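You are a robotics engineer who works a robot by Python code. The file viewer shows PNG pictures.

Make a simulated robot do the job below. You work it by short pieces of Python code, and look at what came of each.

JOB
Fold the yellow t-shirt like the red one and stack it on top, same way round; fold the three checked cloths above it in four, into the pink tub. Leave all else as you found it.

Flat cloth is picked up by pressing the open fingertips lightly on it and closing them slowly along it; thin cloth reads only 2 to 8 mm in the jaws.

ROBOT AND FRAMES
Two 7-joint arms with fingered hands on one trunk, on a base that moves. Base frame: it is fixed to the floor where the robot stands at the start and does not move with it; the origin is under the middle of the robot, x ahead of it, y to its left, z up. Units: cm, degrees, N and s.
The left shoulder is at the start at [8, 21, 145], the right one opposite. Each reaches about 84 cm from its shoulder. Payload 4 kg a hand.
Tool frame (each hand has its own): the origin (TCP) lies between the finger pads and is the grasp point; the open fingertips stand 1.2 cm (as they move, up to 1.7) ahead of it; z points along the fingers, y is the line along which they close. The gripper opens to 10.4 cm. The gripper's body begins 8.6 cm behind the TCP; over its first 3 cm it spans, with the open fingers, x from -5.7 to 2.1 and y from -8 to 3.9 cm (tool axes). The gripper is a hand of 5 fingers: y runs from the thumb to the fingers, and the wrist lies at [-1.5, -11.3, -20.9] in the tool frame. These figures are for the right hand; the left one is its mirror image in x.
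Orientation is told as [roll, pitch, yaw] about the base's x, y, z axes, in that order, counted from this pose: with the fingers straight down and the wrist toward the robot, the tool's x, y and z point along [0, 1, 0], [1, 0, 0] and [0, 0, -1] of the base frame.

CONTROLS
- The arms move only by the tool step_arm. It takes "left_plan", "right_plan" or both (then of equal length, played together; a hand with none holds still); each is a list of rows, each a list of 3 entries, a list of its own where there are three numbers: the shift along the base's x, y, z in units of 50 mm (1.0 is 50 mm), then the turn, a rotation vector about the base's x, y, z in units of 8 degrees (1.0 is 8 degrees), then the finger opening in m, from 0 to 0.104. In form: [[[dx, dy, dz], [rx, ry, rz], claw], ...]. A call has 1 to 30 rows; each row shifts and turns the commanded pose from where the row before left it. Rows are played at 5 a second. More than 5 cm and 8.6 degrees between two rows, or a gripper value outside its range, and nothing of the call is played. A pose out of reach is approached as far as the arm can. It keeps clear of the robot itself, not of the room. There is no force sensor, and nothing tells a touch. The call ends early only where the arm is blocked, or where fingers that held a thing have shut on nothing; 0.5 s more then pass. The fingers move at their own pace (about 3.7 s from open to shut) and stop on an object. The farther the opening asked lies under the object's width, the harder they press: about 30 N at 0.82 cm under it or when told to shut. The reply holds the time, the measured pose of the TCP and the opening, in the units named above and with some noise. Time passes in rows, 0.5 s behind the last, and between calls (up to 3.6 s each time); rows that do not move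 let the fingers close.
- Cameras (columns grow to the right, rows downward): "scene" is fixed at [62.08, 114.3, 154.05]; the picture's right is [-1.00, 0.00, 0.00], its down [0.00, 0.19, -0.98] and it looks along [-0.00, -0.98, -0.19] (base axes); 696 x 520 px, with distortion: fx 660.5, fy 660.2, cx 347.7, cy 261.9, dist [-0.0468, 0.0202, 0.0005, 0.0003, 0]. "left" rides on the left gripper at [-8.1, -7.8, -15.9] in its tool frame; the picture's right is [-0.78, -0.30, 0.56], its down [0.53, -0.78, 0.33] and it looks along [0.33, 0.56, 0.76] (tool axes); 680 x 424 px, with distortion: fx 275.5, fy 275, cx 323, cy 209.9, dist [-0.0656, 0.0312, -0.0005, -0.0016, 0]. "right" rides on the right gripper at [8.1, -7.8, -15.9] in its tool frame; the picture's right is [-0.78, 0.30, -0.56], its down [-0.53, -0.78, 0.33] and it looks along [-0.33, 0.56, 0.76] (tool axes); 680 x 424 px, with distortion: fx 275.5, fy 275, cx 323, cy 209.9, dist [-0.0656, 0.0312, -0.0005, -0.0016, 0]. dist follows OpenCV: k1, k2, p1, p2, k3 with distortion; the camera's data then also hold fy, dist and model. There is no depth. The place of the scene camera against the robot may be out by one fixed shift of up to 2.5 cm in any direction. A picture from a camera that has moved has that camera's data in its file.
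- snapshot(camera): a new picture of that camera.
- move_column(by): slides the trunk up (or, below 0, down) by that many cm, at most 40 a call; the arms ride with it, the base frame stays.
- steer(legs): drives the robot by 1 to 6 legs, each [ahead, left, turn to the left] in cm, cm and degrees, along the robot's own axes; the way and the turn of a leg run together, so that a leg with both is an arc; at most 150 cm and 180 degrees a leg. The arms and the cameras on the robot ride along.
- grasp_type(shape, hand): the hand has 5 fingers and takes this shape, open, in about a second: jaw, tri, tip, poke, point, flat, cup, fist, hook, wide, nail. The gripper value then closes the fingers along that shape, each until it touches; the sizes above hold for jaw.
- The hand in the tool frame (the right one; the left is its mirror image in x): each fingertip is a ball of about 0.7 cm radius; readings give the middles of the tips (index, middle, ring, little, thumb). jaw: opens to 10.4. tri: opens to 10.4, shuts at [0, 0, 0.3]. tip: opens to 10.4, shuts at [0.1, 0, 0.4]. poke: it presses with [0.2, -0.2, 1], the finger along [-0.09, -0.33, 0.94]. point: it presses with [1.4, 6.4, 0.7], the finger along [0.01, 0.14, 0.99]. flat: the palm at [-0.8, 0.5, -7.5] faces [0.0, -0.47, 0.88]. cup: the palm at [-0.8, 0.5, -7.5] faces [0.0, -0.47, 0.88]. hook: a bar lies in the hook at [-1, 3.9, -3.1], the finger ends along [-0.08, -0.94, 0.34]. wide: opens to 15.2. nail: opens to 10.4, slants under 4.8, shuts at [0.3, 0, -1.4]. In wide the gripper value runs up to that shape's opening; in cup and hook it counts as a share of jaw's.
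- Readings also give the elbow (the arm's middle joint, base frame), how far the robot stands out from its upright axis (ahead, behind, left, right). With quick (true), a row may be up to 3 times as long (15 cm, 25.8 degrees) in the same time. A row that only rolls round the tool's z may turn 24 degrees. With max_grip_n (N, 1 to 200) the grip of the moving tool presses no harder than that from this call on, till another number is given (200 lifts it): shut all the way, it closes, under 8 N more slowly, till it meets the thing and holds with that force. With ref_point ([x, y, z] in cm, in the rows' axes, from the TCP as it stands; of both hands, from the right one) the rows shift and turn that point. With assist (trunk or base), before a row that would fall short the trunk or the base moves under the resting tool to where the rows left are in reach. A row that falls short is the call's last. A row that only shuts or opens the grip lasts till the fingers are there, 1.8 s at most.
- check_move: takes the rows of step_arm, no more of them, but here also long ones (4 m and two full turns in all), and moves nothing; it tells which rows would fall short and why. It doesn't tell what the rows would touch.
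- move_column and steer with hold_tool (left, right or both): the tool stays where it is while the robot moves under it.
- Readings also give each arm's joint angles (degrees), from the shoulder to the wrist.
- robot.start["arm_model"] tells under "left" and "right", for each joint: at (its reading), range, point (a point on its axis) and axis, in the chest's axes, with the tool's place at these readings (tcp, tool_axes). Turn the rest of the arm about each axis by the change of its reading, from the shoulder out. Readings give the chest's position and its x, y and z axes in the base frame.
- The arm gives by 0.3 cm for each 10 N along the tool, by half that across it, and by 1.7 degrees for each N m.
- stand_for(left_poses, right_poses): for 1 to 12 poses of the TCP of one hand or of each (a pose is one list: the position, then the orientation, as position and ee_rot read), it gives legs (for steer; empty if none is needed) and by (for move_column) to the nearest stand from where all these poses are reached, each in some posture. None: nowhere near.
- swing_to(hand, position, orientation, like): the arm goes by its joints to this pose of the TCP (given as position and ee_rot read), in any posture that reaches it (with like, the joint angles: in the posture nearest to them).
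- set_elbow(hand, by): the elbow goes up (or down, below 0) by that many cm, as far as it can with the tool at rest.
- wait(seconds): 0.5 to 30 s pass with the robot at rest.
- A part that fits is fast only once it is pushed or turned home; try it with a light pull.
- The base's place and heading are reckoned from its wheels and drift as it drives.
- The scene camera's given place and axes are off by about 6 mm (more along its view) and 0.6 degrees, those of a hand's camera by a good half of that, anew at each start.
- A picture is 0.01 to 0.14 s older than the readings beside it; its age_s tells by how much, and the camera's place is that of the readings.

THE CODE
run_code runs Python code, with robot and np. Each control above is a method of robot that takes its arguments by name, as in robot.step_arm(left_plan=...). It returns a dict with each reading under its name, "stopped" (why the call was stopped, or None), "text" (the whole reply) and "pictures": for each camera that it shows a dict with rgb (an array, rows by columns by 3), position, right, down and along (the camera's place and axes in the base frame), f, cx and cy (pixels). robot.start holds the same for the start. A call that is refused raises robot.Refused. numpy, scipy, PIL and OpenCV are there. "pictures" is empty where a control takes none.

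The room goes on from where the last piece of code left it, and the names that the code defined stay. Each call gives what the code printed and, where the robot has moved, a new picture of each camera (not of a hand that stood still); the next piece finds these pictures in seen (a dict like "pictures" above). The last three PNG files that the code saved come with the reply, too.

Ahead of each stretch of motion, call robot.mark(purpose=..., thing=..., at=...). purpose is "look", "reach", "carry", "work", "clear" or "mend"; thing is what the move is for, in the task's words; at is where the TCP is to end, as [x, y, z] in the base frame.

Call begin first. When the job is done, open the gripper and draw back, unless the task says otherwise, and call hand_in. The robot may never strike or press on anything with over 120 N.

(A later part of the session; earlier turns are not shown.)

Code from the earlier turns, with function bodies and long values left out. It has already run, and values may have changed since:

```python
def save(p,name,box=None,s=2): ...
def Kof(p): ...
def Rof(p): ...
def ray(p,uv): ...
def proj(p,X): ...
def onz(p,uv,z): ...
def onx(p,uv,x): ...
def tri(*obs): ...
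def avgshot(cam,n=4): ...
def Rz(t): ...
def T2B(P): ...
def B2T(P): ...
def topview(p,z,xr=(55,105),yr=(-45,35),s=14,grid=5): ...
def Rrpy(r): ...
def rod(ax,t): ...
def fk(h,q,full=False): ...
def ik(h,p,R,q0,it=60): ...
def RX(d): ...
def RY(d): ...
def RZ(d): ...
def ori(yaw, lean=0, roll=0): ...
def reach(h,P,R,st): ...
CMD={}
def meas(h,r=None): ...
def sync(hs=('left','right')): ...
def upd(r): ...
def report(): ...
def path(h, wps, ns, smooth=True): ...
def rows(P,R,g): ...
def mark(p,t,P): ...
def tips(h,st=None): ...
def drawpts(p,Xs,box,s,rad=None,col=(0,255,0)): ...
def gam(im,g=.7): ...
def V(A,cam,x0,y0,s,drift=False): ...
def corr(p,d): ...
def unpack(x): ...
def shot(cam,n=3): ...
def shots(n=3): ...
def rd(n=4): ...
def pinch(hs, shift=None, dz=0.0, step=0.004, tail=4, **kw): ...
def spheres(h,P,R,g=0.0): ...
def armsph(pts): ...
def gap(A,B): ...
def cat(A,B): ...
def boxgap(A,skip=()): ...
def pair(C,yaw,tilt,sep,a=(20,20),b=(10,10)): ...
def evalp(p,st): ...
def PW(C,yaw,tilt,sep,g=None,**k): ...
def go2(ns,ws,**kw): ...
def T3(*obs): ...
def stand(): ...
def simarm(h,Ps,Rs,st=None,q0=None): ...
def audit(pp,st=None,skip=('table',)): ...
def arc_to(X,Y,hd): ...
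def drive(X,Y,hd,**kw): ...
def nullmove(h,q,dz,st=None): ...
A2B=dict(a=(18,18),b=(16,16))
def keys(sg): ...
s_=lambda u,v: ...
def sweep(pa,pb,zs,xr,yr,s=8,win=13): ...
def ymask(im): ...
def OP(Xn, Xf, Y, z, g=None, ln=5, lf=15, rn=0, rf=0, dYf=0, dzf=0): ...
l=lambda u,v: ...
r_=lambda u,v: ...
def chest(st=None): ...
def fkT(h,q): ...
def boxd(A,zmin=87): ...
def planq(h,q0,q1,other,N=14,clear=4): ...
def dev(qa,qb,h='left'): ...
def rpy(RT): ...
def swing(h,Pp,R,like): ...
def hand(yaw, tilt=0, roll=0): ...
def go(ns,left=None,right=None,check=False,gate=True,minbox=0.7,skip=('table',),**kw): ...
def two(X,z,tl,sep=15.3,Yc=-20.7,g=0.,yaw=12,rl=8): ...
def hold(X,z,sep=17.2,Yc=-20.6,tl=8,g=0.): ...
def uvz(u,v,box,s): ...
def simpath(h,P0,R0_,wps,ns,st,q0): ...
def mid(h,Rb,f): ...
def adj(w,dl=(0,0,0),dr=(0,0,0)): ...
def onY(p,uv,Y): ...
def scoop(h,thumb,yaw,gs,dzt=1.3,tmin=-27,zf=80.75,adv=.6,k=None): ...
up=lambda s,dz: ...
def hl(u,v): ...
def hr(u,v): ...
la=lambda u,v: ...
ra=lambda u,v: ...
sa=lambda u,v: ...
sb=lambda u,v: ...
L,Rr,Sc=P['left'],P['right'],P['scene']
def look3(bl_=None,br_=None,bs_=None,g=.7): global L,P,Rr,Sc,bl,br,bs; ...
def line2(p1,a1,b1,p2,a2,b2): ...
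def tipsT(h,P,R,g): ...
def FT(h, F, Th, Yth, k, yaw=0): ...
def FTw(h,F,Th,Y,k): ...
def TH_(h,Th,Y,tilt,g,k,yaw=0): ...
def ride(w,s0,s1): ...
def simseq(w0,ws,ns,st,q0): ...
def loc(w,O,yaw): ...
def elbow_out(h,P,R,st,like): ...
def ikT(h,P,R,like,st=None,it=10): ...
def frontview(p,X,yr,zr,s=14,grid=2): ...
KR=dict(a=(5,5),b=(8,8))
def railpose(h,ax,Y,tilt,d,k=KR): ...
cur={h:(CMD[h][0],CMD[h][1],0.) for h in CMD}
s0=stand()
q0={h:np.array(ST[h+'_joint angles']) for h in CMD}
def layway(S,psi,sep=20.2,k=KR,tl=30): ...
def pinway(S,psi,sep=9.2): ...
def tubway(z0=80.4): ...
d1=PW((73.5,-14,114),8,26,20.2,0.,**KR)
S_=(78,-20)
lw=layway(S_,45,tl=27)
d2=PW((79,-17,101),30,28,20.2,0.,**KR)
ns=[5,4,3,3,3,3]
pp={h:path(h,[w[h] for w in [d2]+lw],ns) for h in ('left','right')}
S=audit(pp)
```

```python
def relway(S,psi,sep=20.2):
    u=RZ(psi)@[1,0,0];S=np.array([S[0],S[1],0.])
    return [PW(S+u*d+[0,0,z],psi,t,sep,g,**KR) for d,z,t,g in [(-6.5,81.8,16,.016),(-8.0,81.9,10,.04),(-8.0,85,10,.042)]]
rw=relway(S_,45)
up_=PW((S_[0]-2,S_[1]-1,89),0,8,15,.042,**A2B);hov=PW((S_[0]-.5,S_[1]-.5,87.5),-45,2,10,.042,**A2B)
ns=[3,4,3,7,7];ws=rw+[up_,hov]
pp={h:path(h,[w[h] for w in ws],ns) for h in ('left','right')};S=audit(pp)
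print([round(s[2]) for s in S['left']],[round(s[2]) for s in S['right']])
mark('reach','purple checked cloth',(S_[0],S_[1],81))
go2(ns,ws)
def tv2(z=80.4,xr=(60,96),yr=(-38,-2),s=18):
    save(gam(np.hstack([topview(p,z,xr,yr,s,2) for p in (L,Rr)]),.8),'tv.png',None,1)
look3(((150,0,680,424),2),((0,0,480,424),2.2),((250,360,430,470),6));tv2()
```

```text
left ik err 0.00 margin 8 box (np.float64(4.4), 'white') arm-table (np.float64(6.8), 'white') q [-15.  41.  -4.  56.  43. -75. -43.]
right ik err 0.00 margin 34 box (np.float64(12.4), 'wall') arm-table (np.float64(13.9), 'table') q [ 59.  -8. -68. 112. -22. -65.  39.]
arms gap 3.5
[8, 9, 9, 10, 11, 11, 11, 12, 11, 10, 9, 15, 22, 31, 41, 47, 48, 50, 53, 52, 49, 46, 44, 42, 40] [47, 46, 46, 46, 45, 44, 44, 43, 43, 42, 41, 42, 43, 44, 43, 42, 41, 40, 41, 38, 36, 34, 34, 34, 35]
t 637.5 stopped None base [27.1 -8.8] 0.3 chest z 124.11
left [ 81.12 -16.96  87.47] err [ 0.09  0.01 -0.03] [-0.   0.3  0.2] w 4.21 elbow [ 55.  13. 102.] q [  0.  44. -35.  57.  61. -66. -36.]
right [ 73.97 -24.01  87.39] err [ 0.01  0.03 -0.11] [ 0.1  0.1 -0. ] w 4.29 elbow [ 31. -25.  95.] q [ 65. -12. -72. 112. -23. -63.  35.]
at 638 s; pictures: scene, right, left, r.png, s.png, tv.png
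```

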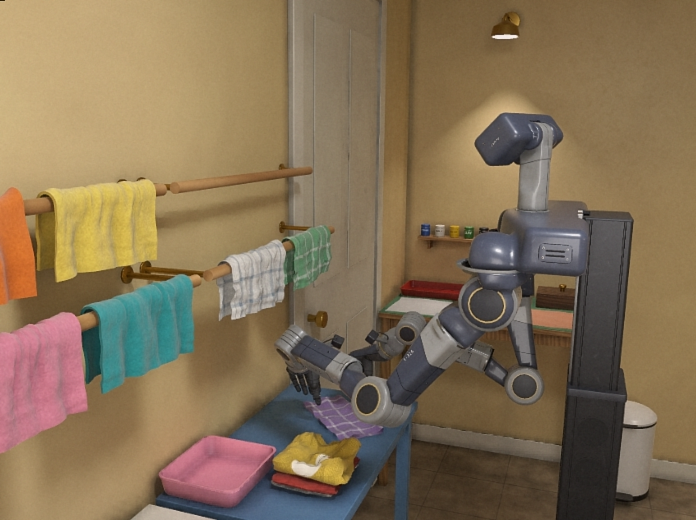

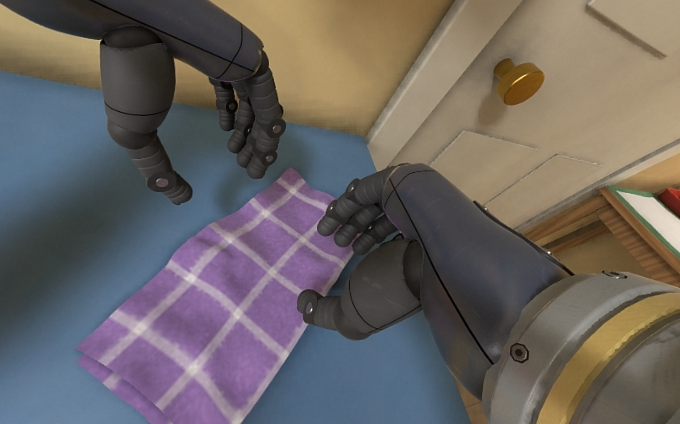

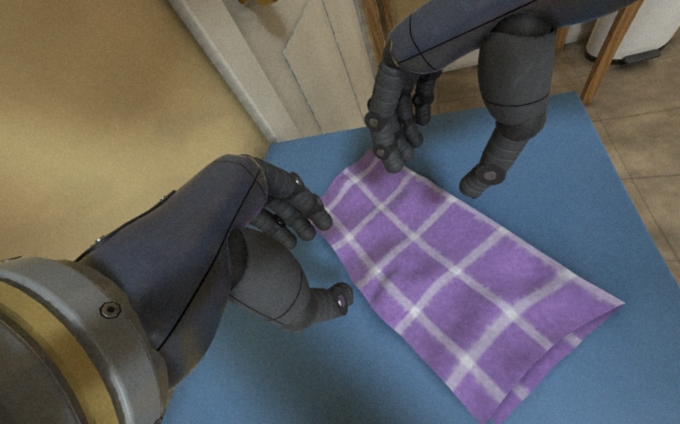

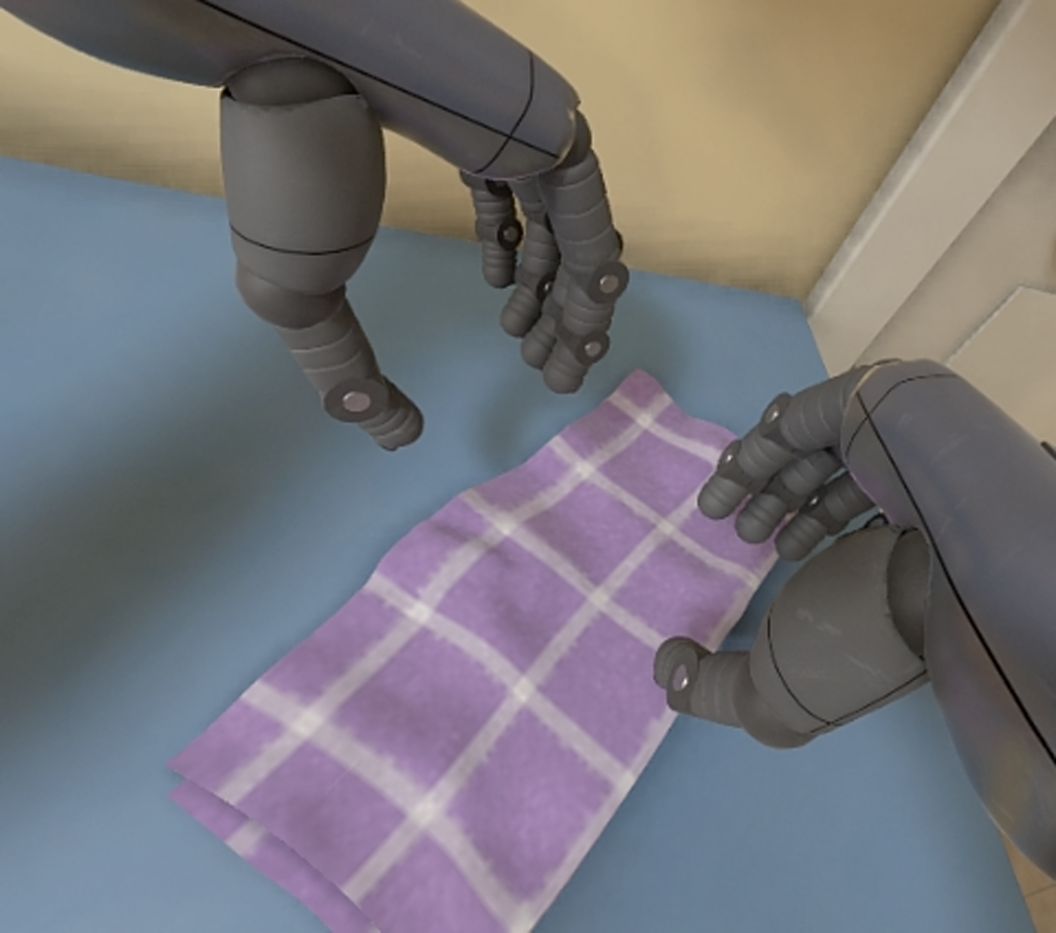

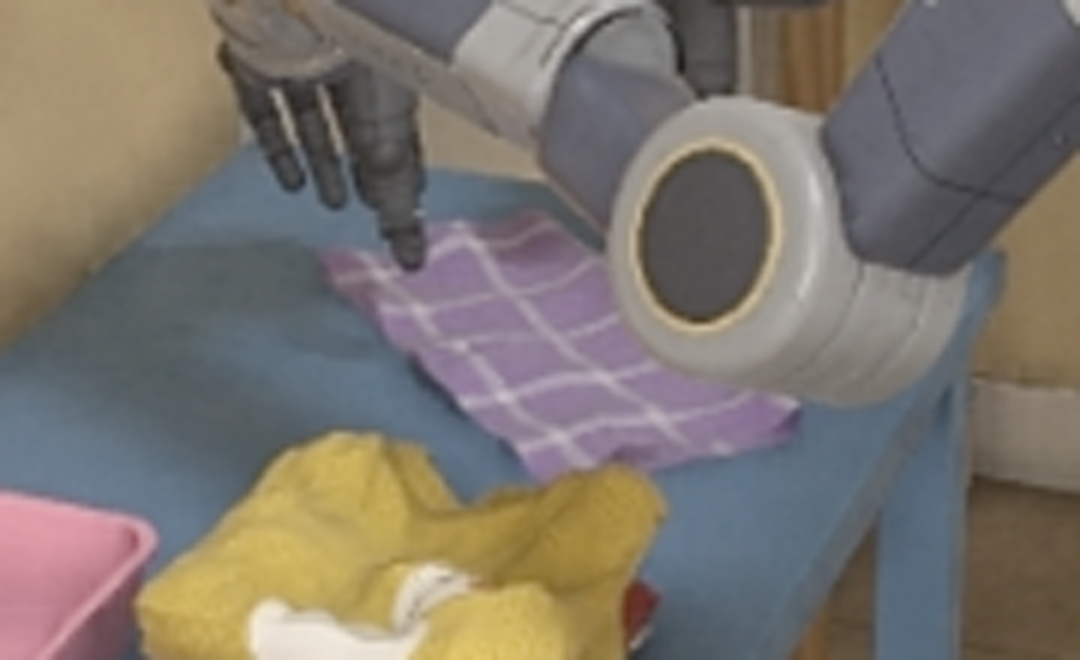

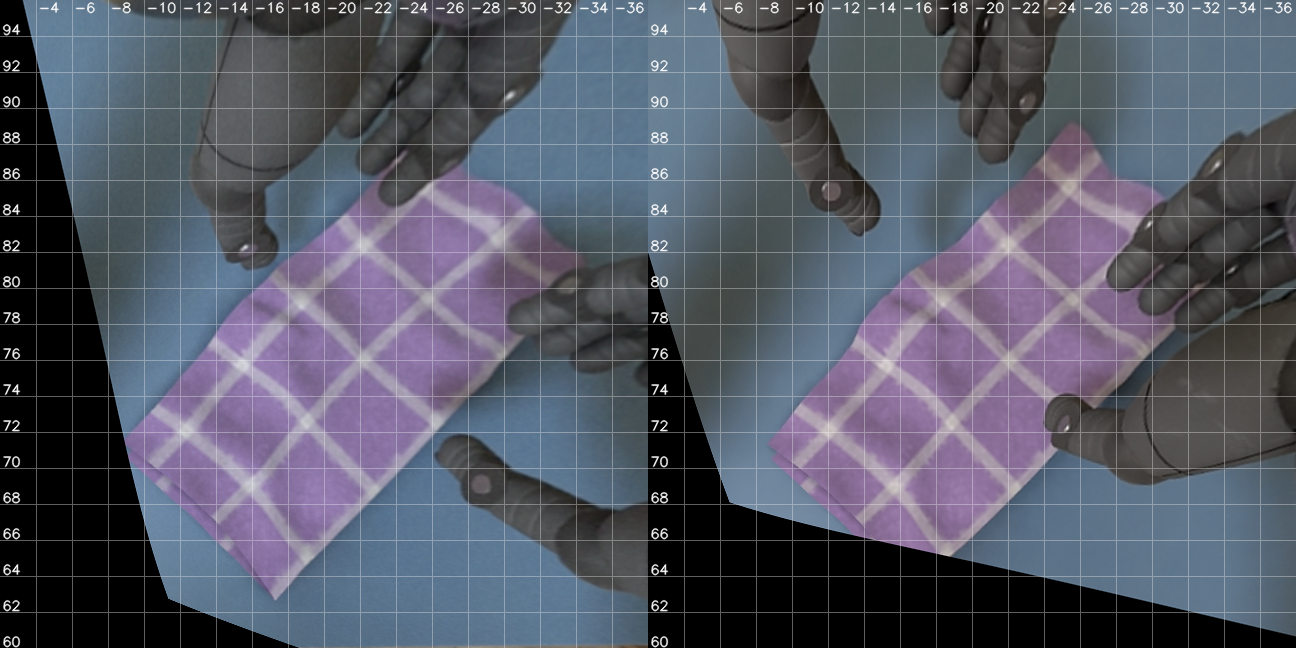

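```python
for k in [A2B,dict(a=(22,22),b=(13,13))]:
    for tl in (-6,-4,-2,0):
        p=pair((0,0,0),0,tl,9.2,**k)['right']
        print(k,tl,[tipsT('right',p[0],p[1],g)[:,2].round(2).tolist() for g in (4.2,2,.3)])
    print(tipsT('right',p[0],p[1],4.2).round(1).tolist())
    print(evalp(pair((76.6,-21.6,81),-43,-3,9.2,**k),stand()))
```

```text
{'a': (18, 18), 'b': (16, 16)} -6 [[-0.2, -0.75, -0.85, 0.15, -0.2], [-0.18, -0.73, -0.83, 0.16, -0.21], [-0.17, -0.72, -0.82, 0.17, -0.23]]
{'a': (18, 18), 'b': (16, 16)} -4 [[-0.11, -0.64, -0.72, 0.29, -0.29], [-0.13, -0.66, -0.74, 0.27, -0.27], [-0.15, -0.68, -0.76, 0.25, -0.26]]
{'a': (18, 18), 'b': (16, 16)} -2 [[-0.03, -0.54, -0.6, 0.43, -0.39], [-0.08, -0.6, -0.66, 0.38, -0.33], [-0.13, -0.64, -0.7, 0.33, -0.29]]
{'a': (18, 18), 'b': (16, 16)} 0 [[0.06, -0.43, -0.47, 0.57, -0.49], [-0.03, -0.53, -0.57, 0.48, -0.39], [-0.11, -0.6, -0.64, 0.41, -0.32]]
[[2.5, -3.1, 0.1], [3.0, -4.7, -0.4], [3.6, -6.3, -0.5], [4.1, -8.0, 0.6], [-2.8, -5.4, -0.5]]
(44, 32, np.float64(2.7), (np.float64(7.0), 'stack'))
{'a': (22, 22), 'b': (13, 13)} -6 [[-0.23, -0.7, -0.72, 0.37, -0.2], [-0.21, -0.68, -0.7, 0.38, -0.22], [-0.2, -0.67, -0.69, 0.39, -0.23]]
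{'a': (22, 22), 'b': (13, 13)} -4 [[-0.15, -0.59, -0.59, 0.52, -0.3], [-0.17, -0.61, -0.61, 0.5, -0.28], [-0.18, -0.63, -0.63, 0.48, -0.26]]
{'a': (22, 22), 'b': (13, 13)} -2 [[-0.06, -0.49, -0.46, 0.67, -0.39], [-0.12, -0.55, -0.52, 0.61, -0.34], [-0.16, -0.59, -0.56, 0.57, -0.29]]
{'a': (22, 22), 'b': (13, 13)} 0 [[0.02, -0.38, -0.33, 0.82, -0.49], [-0.07, -0.48, -0.42, 0.73, -0.4], [-0.14, -0.55, -0.49, 0.66, -0.32]]
[[2.4, -3.0, 0.0], [3.0, -4.5, -0.4], [3.7, -6.0, -0.3], [4.3, -7.7, 0.8], [-2.7, -5.6, -0.5]]
(44, 33, np.float64(2.4), (np.float64(7.4), 'stack'))
at 638 s; pictures: none, as the robot has not moved
```

```python
KP=dict(a=(21,21),b=(14,14))
def pinch_mid(C,psi,sep=8.8,z=81.12,g=.04):
    w1=PW((C[0],C[1],83.3),psi,-1,sep,g,**KP);w2=PW((C[0],C[1],z),psi,-1,sep,g,**KP)
    go2([4,4],[w1,w2])
    print({h:B2T(tips(h))[:,2].round(2).tolist() for h in CMD})
    pinch(['left','right'],max_grip_n=12)
    print({h:B2T(tips(h)).round(2).tolist() for h in CMD})
CM=(76.45,-21.75)
pinch_mid(CM,-43)
look3(((250,100,600,424),3),((100,100,450,424),3),((250,360,430,470),6))
```

```text
t 639.6 stopped None base [27.1 -8.8] 0.3 chest z 124.13
left [ 79.56 -18.45  81.48] err [0.11 0.08 0.36] [-0.1 -0.1  0.1] w 4.13 elbow [ 54.  12. 101.] q [ -4.  42. -36.  50.  59. -60. -39.]
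right [ 73.42 -24.98  81.43] err [-0.03 -0.02  0.31] [-0.2 -0.2 -0. ] w 4.13 elbow [ 30. -23.  95.] q [ 61. -14. -59. 104. -15. -53.  24.]
{'left': [81.48, 81.01, 81.02, 81.86, 81.03], 'right': [81.42, 81.0, 81.03, 81.86, 80.97]}
t 644.8 stopped None base [27.1 -8.8] 0.3 chest z 124.11
left [ 79.68 -18.65  81.45] err [ 0.22 -0.12  0.33] [-0.4 -0.6  0. ] w 0.73 elbow [ 54.  12. 101.] q [ -4.  42. -36.  50.  59. -59. -40.]
right [ 73.57 -25.08  81.4 ] err [ 0.12 -0.11  0.28] [-0.7 -0.5  0.1] w 1.22 elbow [ 30. -23.  95.] q [ 61. -15. -59. 104. -16. -53.  23.]
{'left': [[-0.61, 0.96, 0.38], [1.08, 1.01, 0.26], [2.69, 0.75, 0.05], [4.16, 0.87, -1.32], [-0.05, -0.37, 0.12]], 'right': [[0.55, 1.12, 0.2], [-1.17, 1.15, 0.22], [-2.66, 1.21, 0.0], [-4.13, 1.16, -1.25], [0.11, 0.12, -0.16]]}
{'left': [[79.5, -19.83, 81.3], [81.03, -19.15, 81.04], [82.37, -18.2, 80.86], [83.94, -17.46, 81.86], [79.45, -18.37, 81.31]], 'right': [[74.82, -24.97, 81.42], [74.24, -26.54, 81.02], [73.73, -27.96, 80.9], [72.96, -29.49, 81.78], [73.69, -25.06, 81.59]]}
at 645 s; pictures: scene, right, left, l.png, r.png, s.png
```

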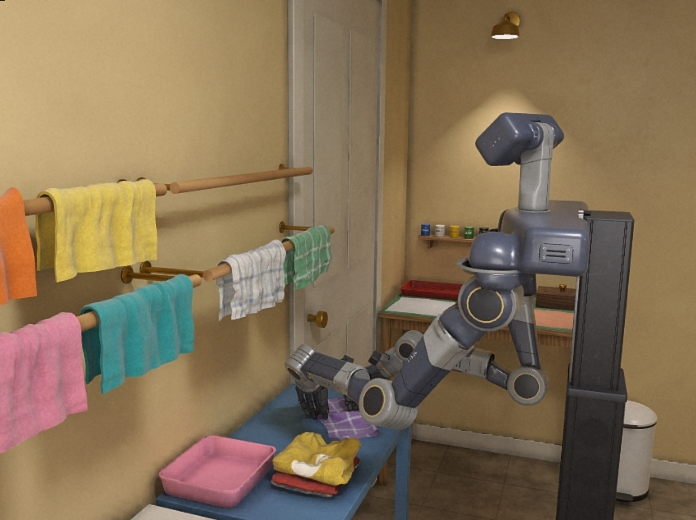

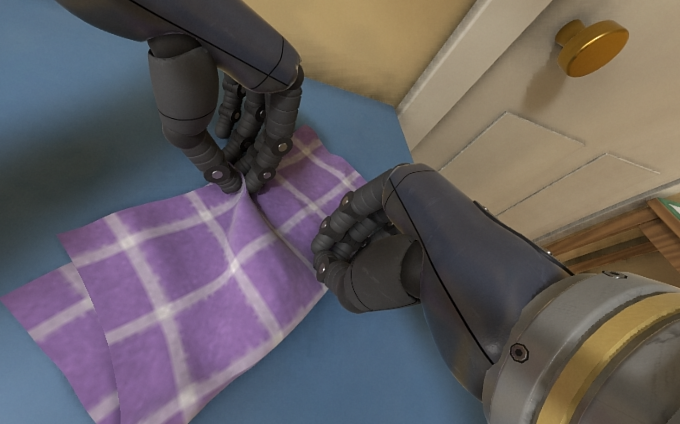

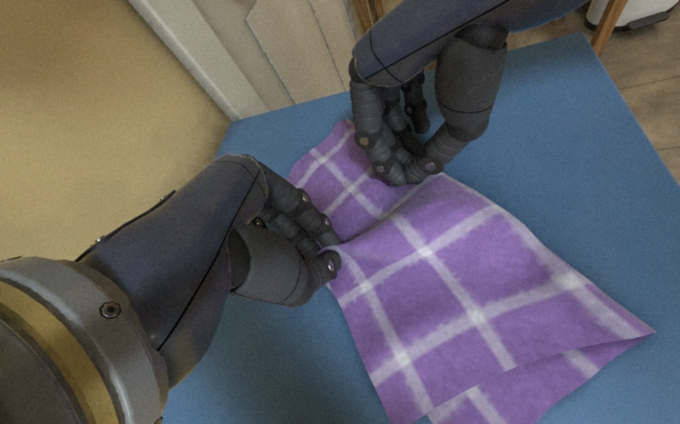

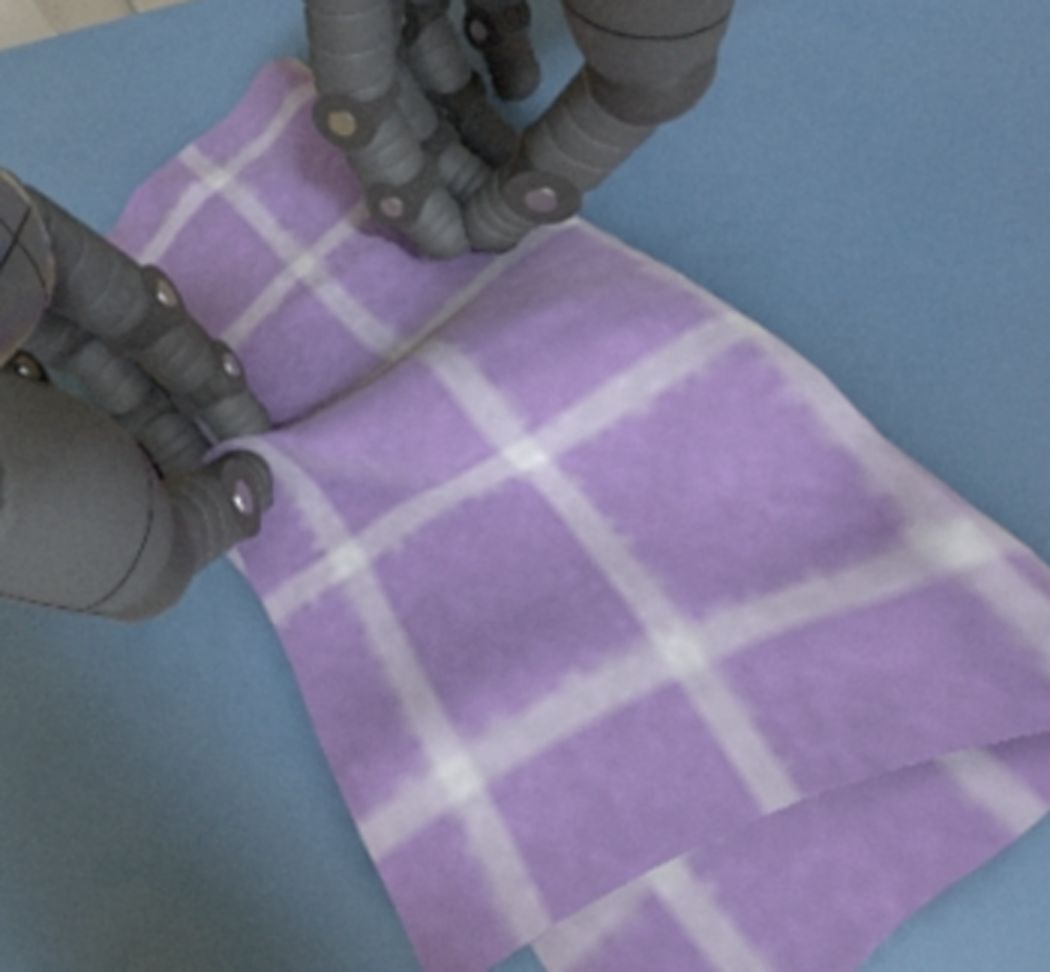

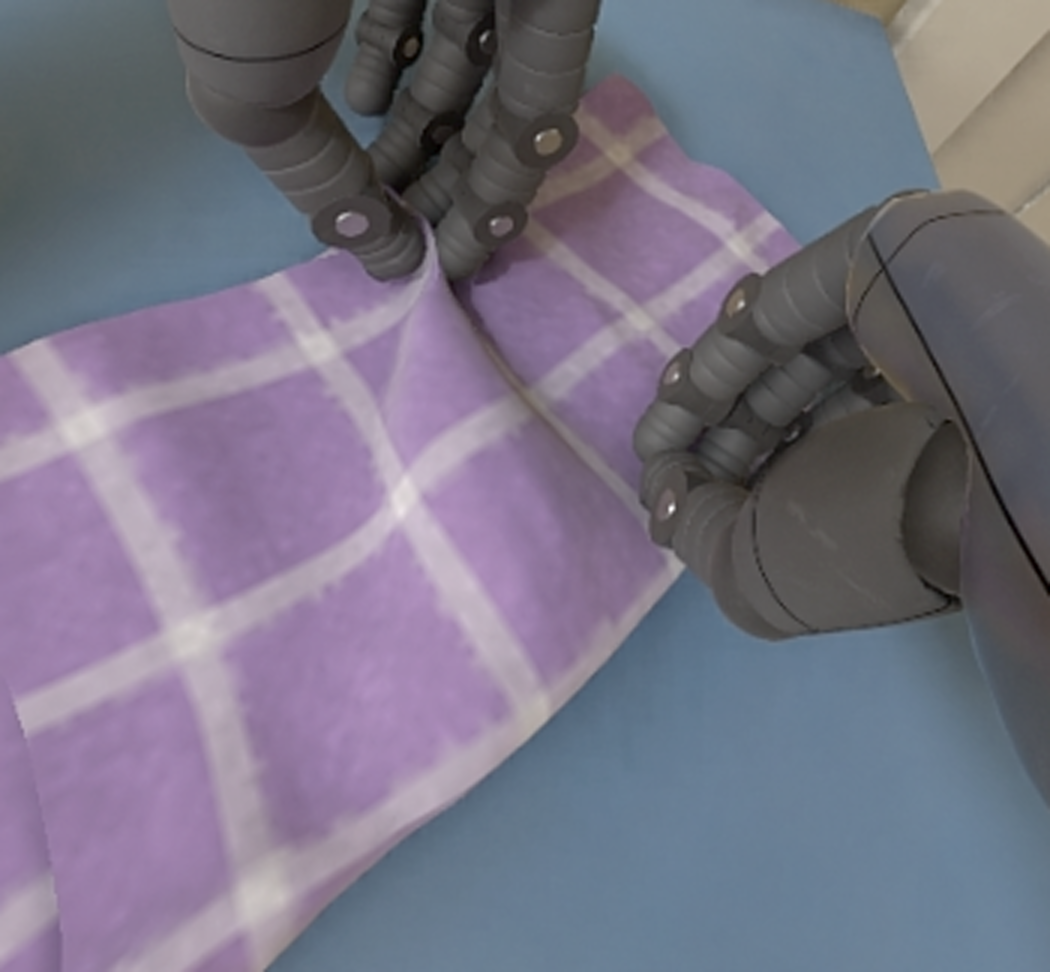

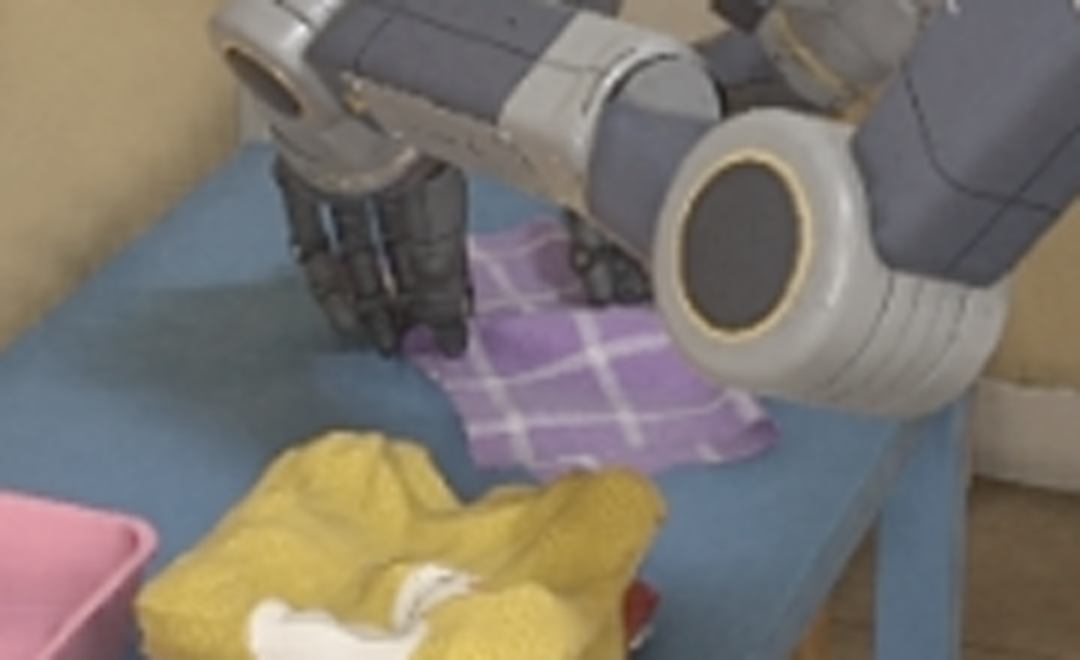

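```python
tv2(80.4,(60,94),(-38,-4),20)
save(gam(Rr['rgb'],.7),'r.png',(190,110,380,260),6)
save(gam(L['rgb'],.7),'l.png',(270,100,460,300),5.5)
```

```text
at 645 s; pictures: tv.png, r.png, l.png
```

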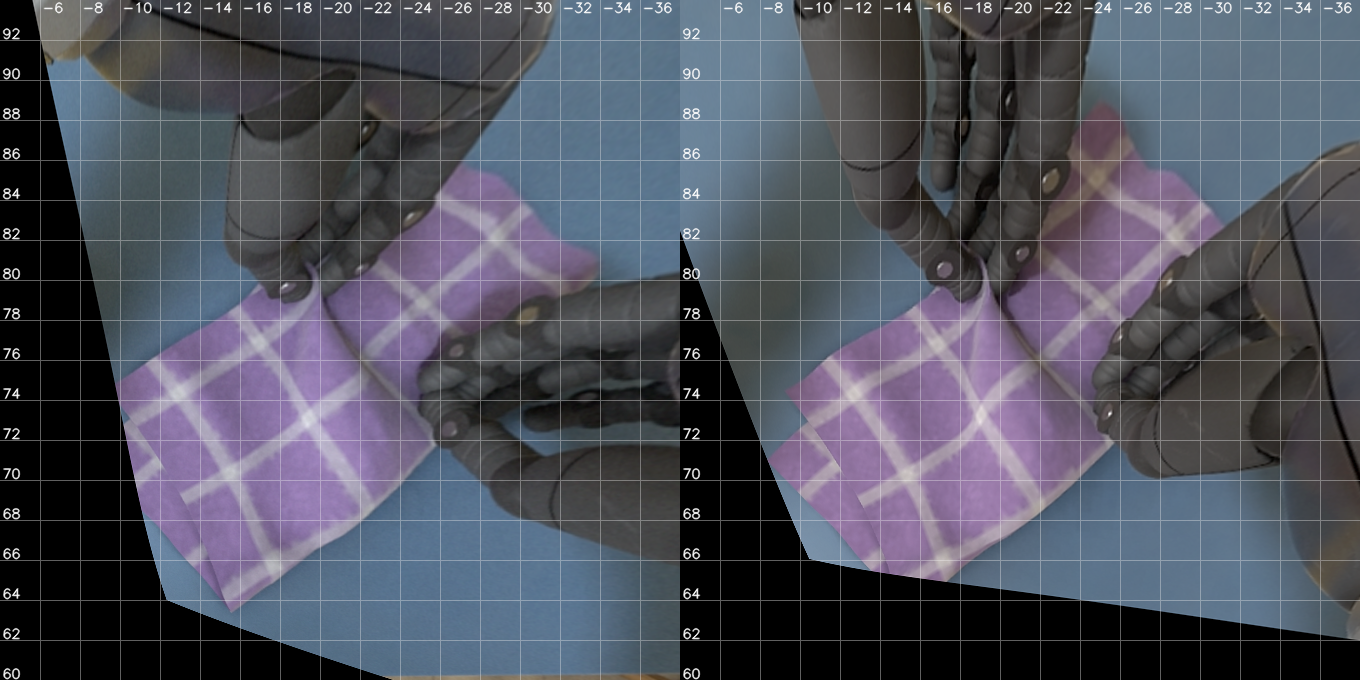

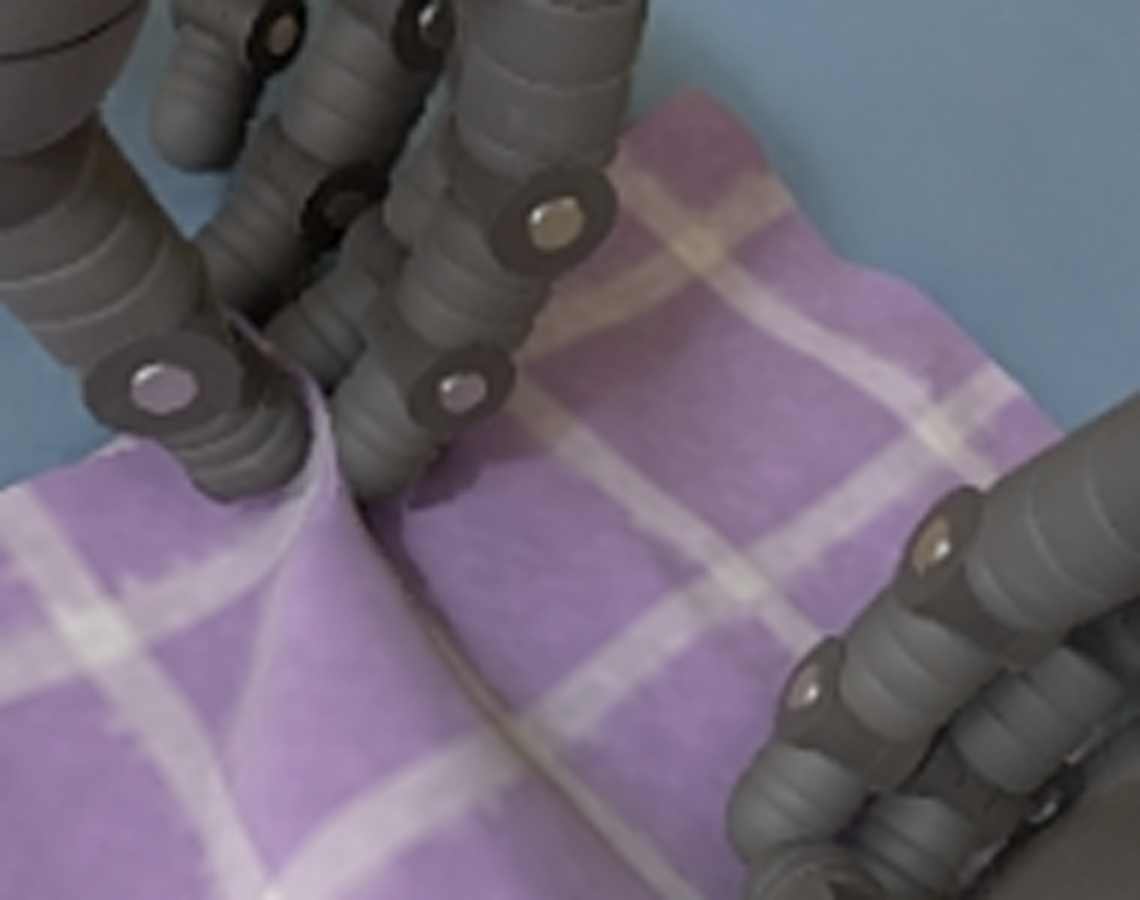

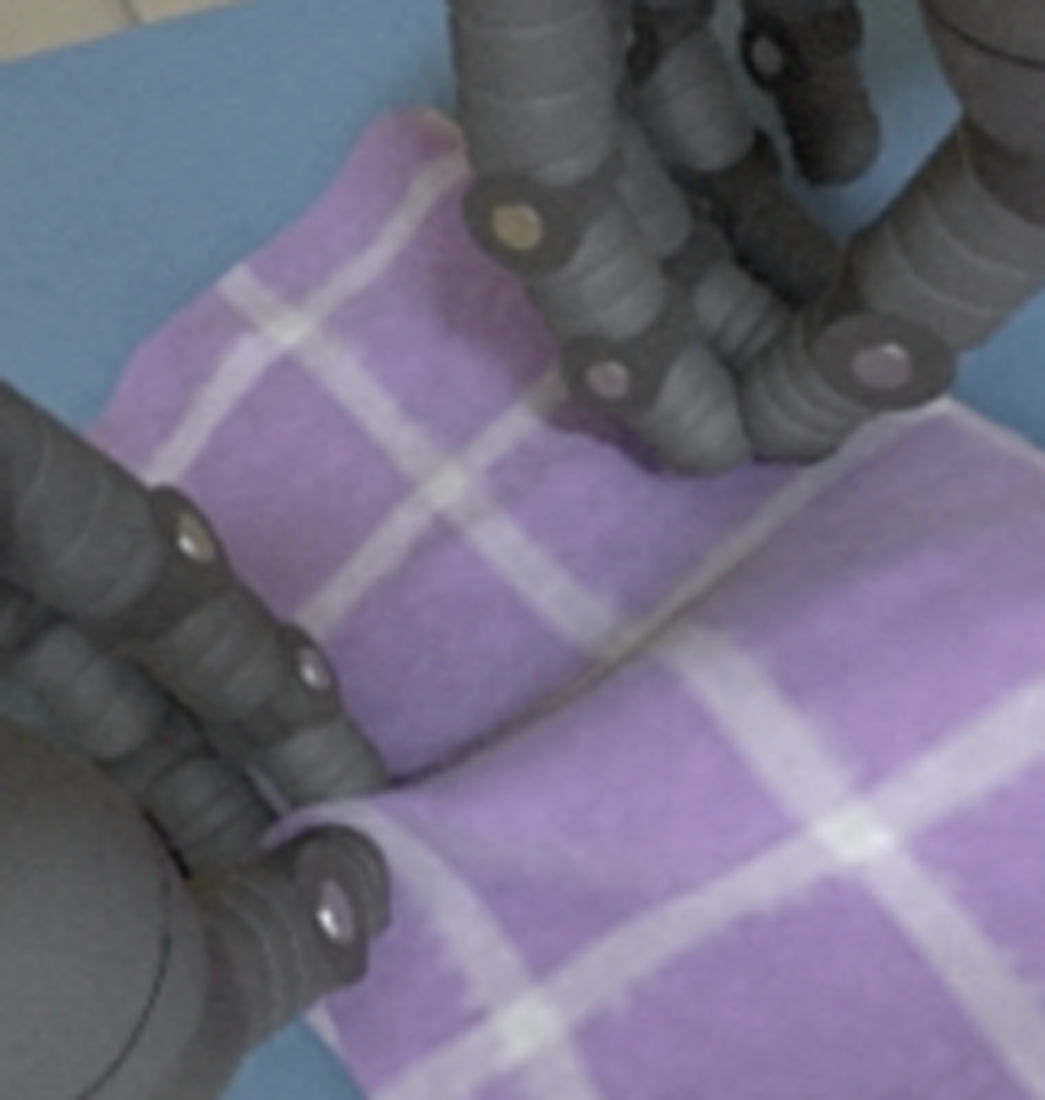

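```python
mark('mend','purple checked cloth',(70,-15,84))
def stroke(g,dz=0):
    w={}
    for h in CMD:
        y=CMD[h][1][:,1].copy();y[2]=0
        w[h]=(CMD[h][0]-y*(g*100-.5)/2+[0,0,dz],None,g)
    return w
w1=stroke(.014,.1);w2=stroke(.05,.05)
w3={h:(w2[h][0]+[-.5,.5,3],None,None) for h in w2}
w4=PW((69.5,-15.2,86.5),-45,2,9.5,.042,**A2B)
go2([2,8,2,5],[w1,w2,w3,w4])
look3(((250,100,600,424),3),((100,100,450,424),3),((250,360,430,470),6));tv2(80.4,(60,94),(-38,-4),20)
```

```text
t 650.2 stopped None base [27.1 -8.8] 0.3 chest z 124.07
left [ 72.86 -11.82  86.49] err [-0.    0.02 -0.01] [ 0.  -0.  -0.1] w 4.19 elbow [47. 16. 97.] q [ 14.  27. -39.  82.  54. -74. -34.]
right [ 66.11 -18.56  86.49] err [-0.03  0.   -0.01] [ 0.  -0.   0.2] w 4.21 elbow [ 22. -23.  98.] q [ 34. -28. -51. 118. -40. -57.  46.]
at 650 s; pictures: scene, right, left, r.png, s.png, tv.png
```

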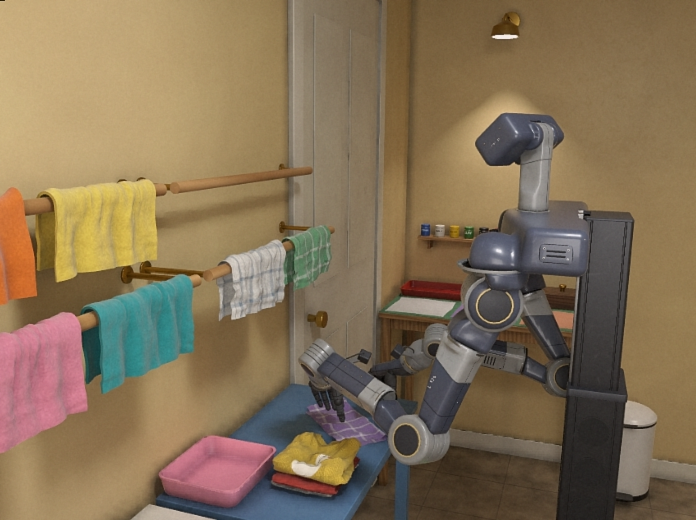

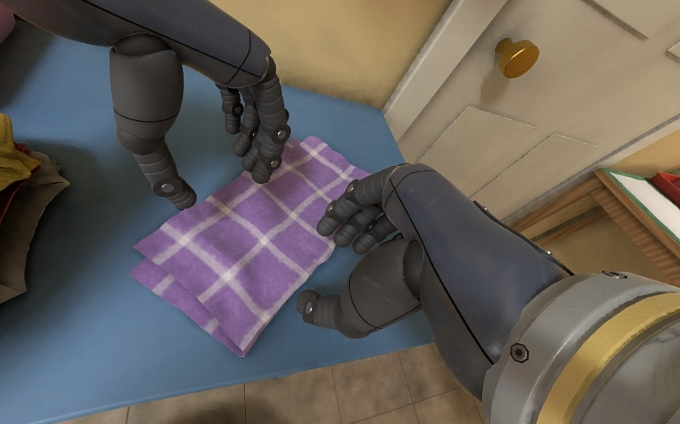

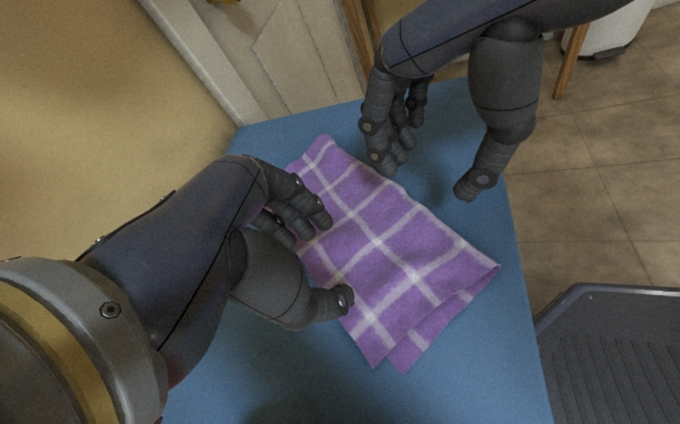

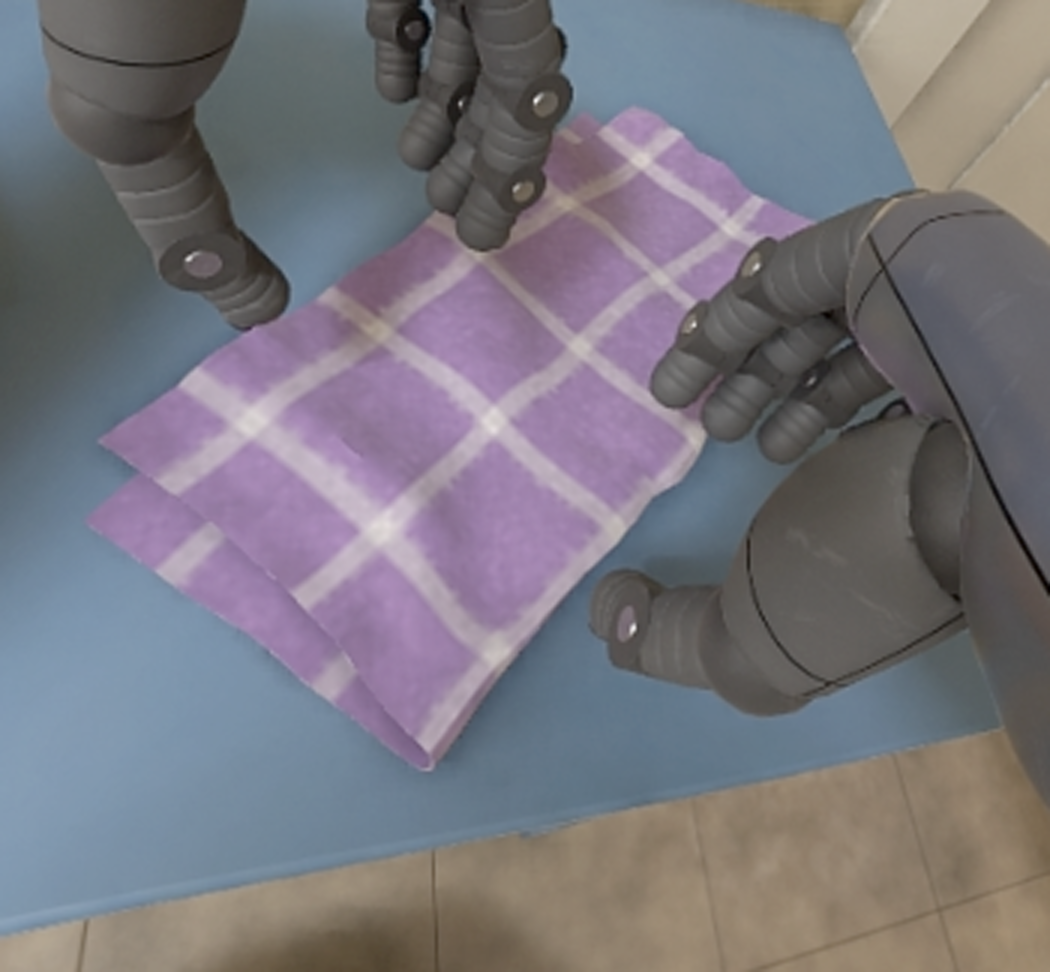

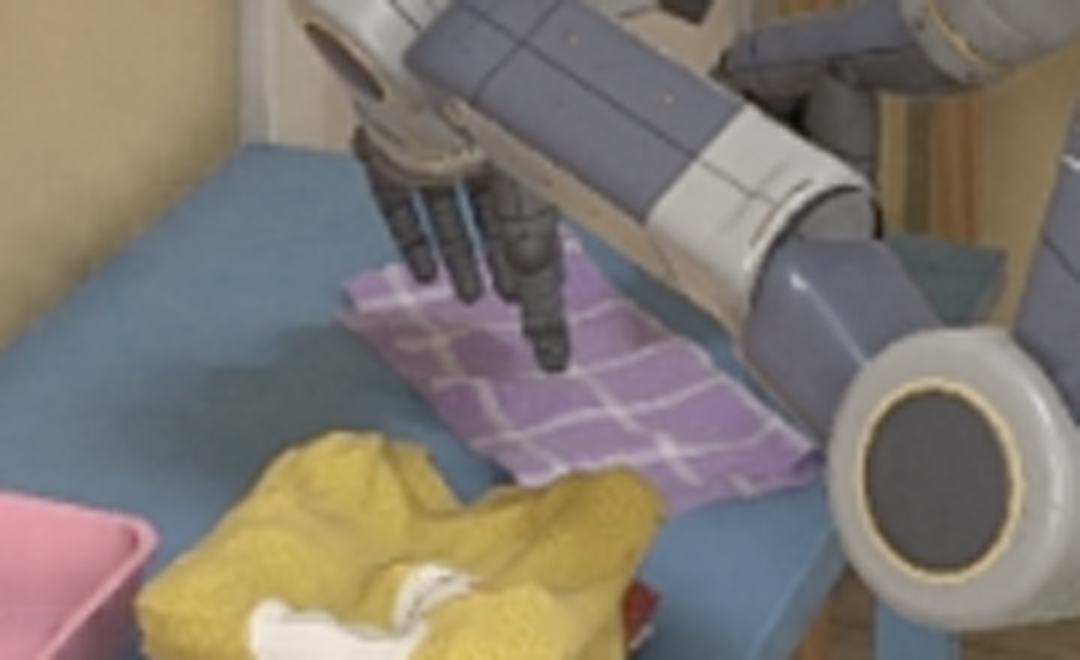

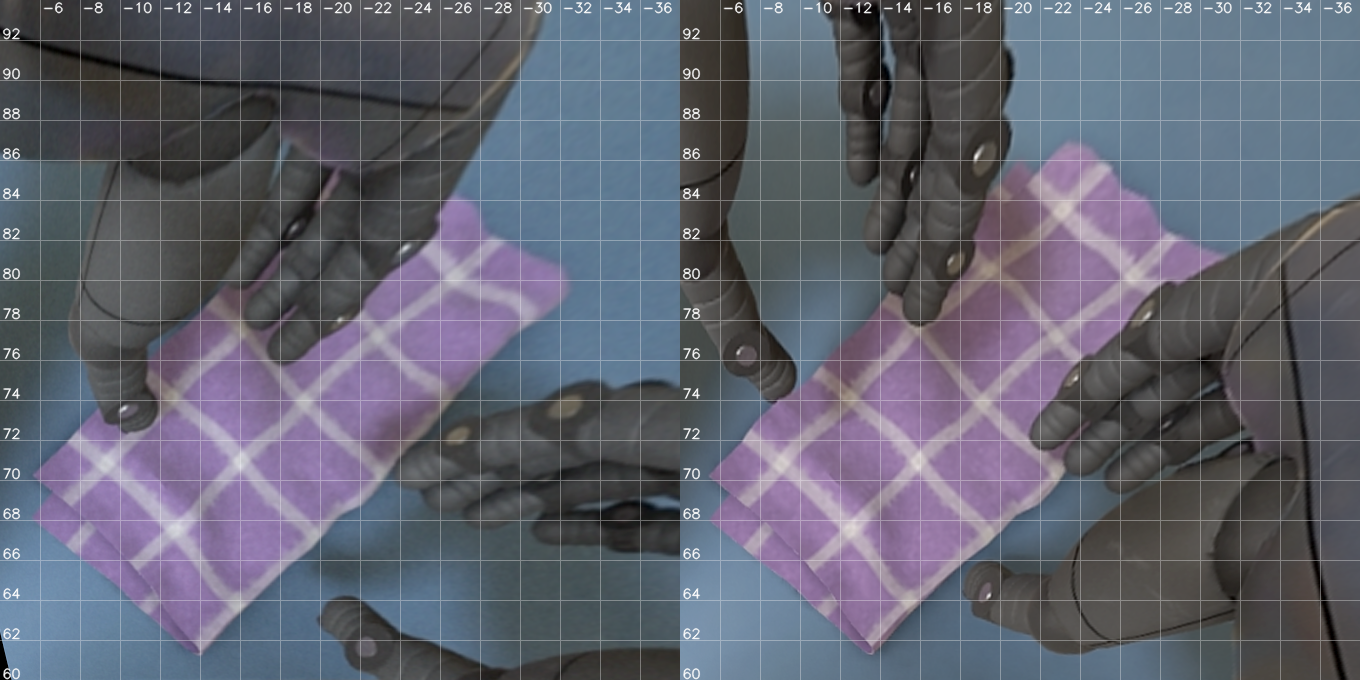

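```python
import inspect
look3(((0,0,680,424),1.5),((0,0,680,424),1.5),((0,0,696,520),1.5))
```

```text
at 650 s; pictures: l.png, r.png, s.png
```

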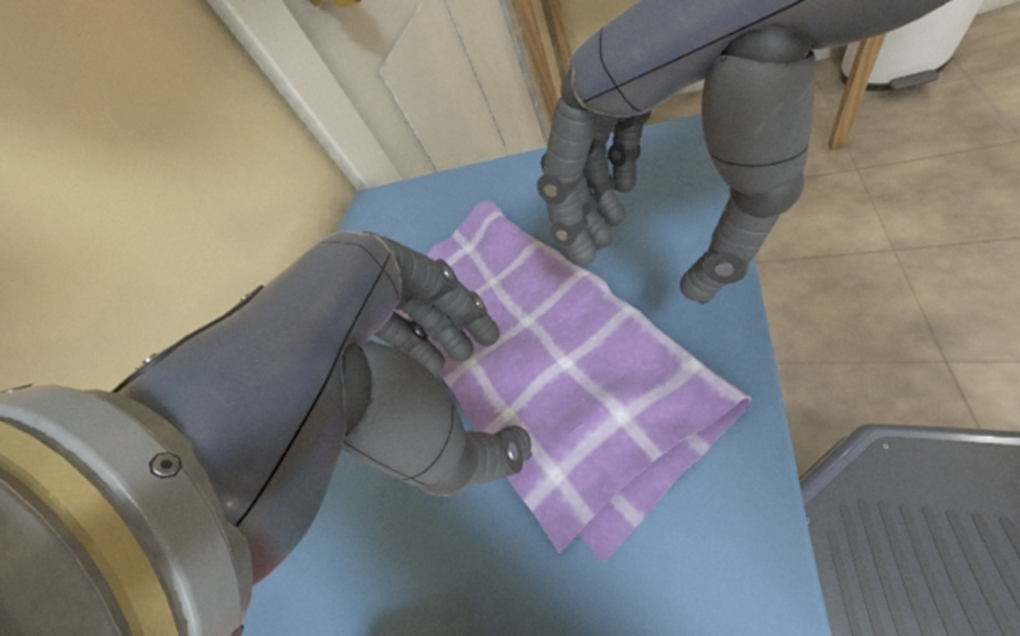

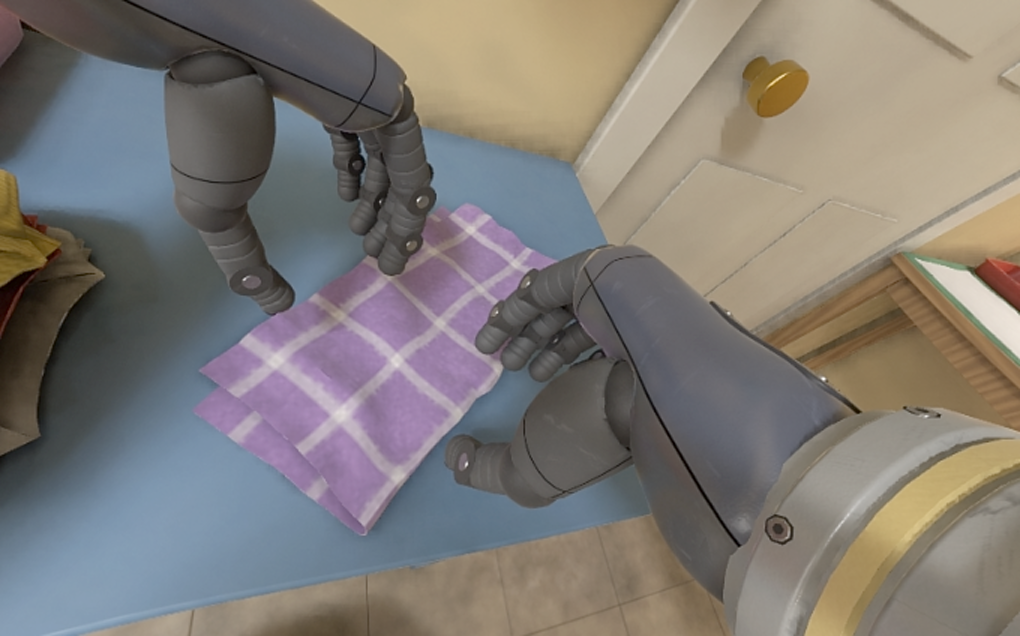

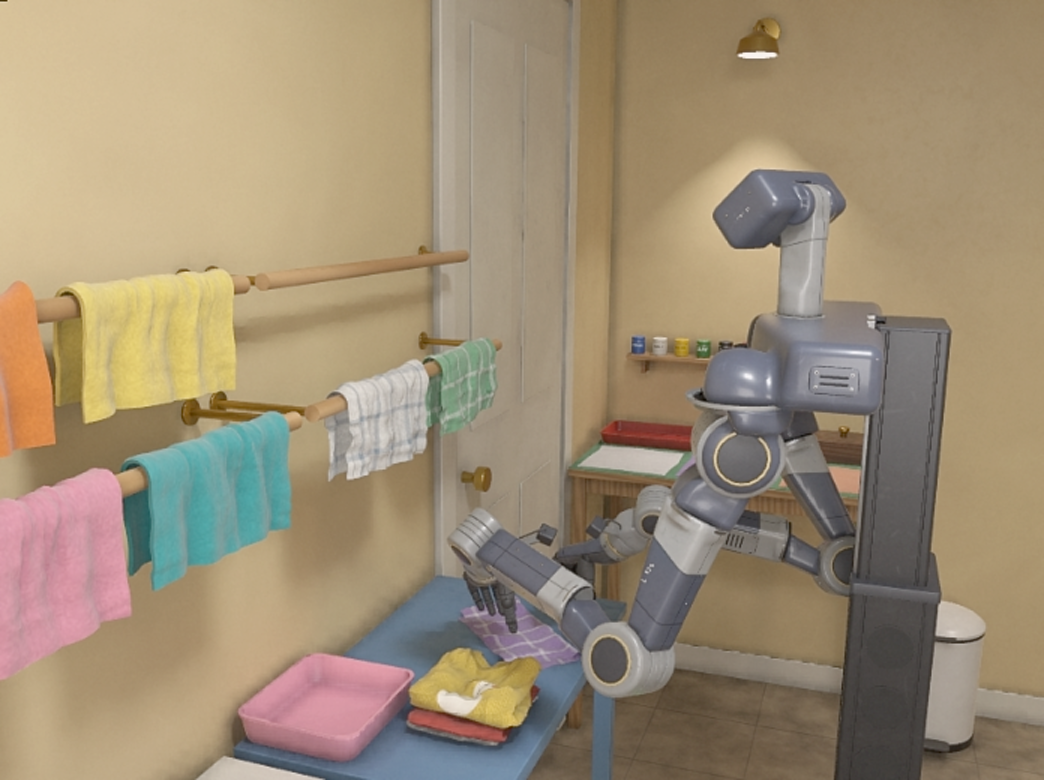

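```python
tv2(80.3,(56,92),(-36,2),18)
report()
```

```text
t 650.2 stopped None base [27.1 -8.8] 0.3 chest z 124.07
left [ 72.86 -11.82  86.49] err [-0.    0.02 -0.01] [ 0.  -0.  -0.1] w 4.19 elbow [47. 16. 97.] q [ 14.  27. -39.  82.  54. -74. -34.]
right [ 66.11 -18.56  86.49] err [-0.03  0.   -0.01] [ 0.  -0.   0.2] w 4.21 elbow [ 22. -23.  98.] q [ 34. -28. -51. 118. -40. -57.  46.]
at 650 s; pictures: tv.png
```

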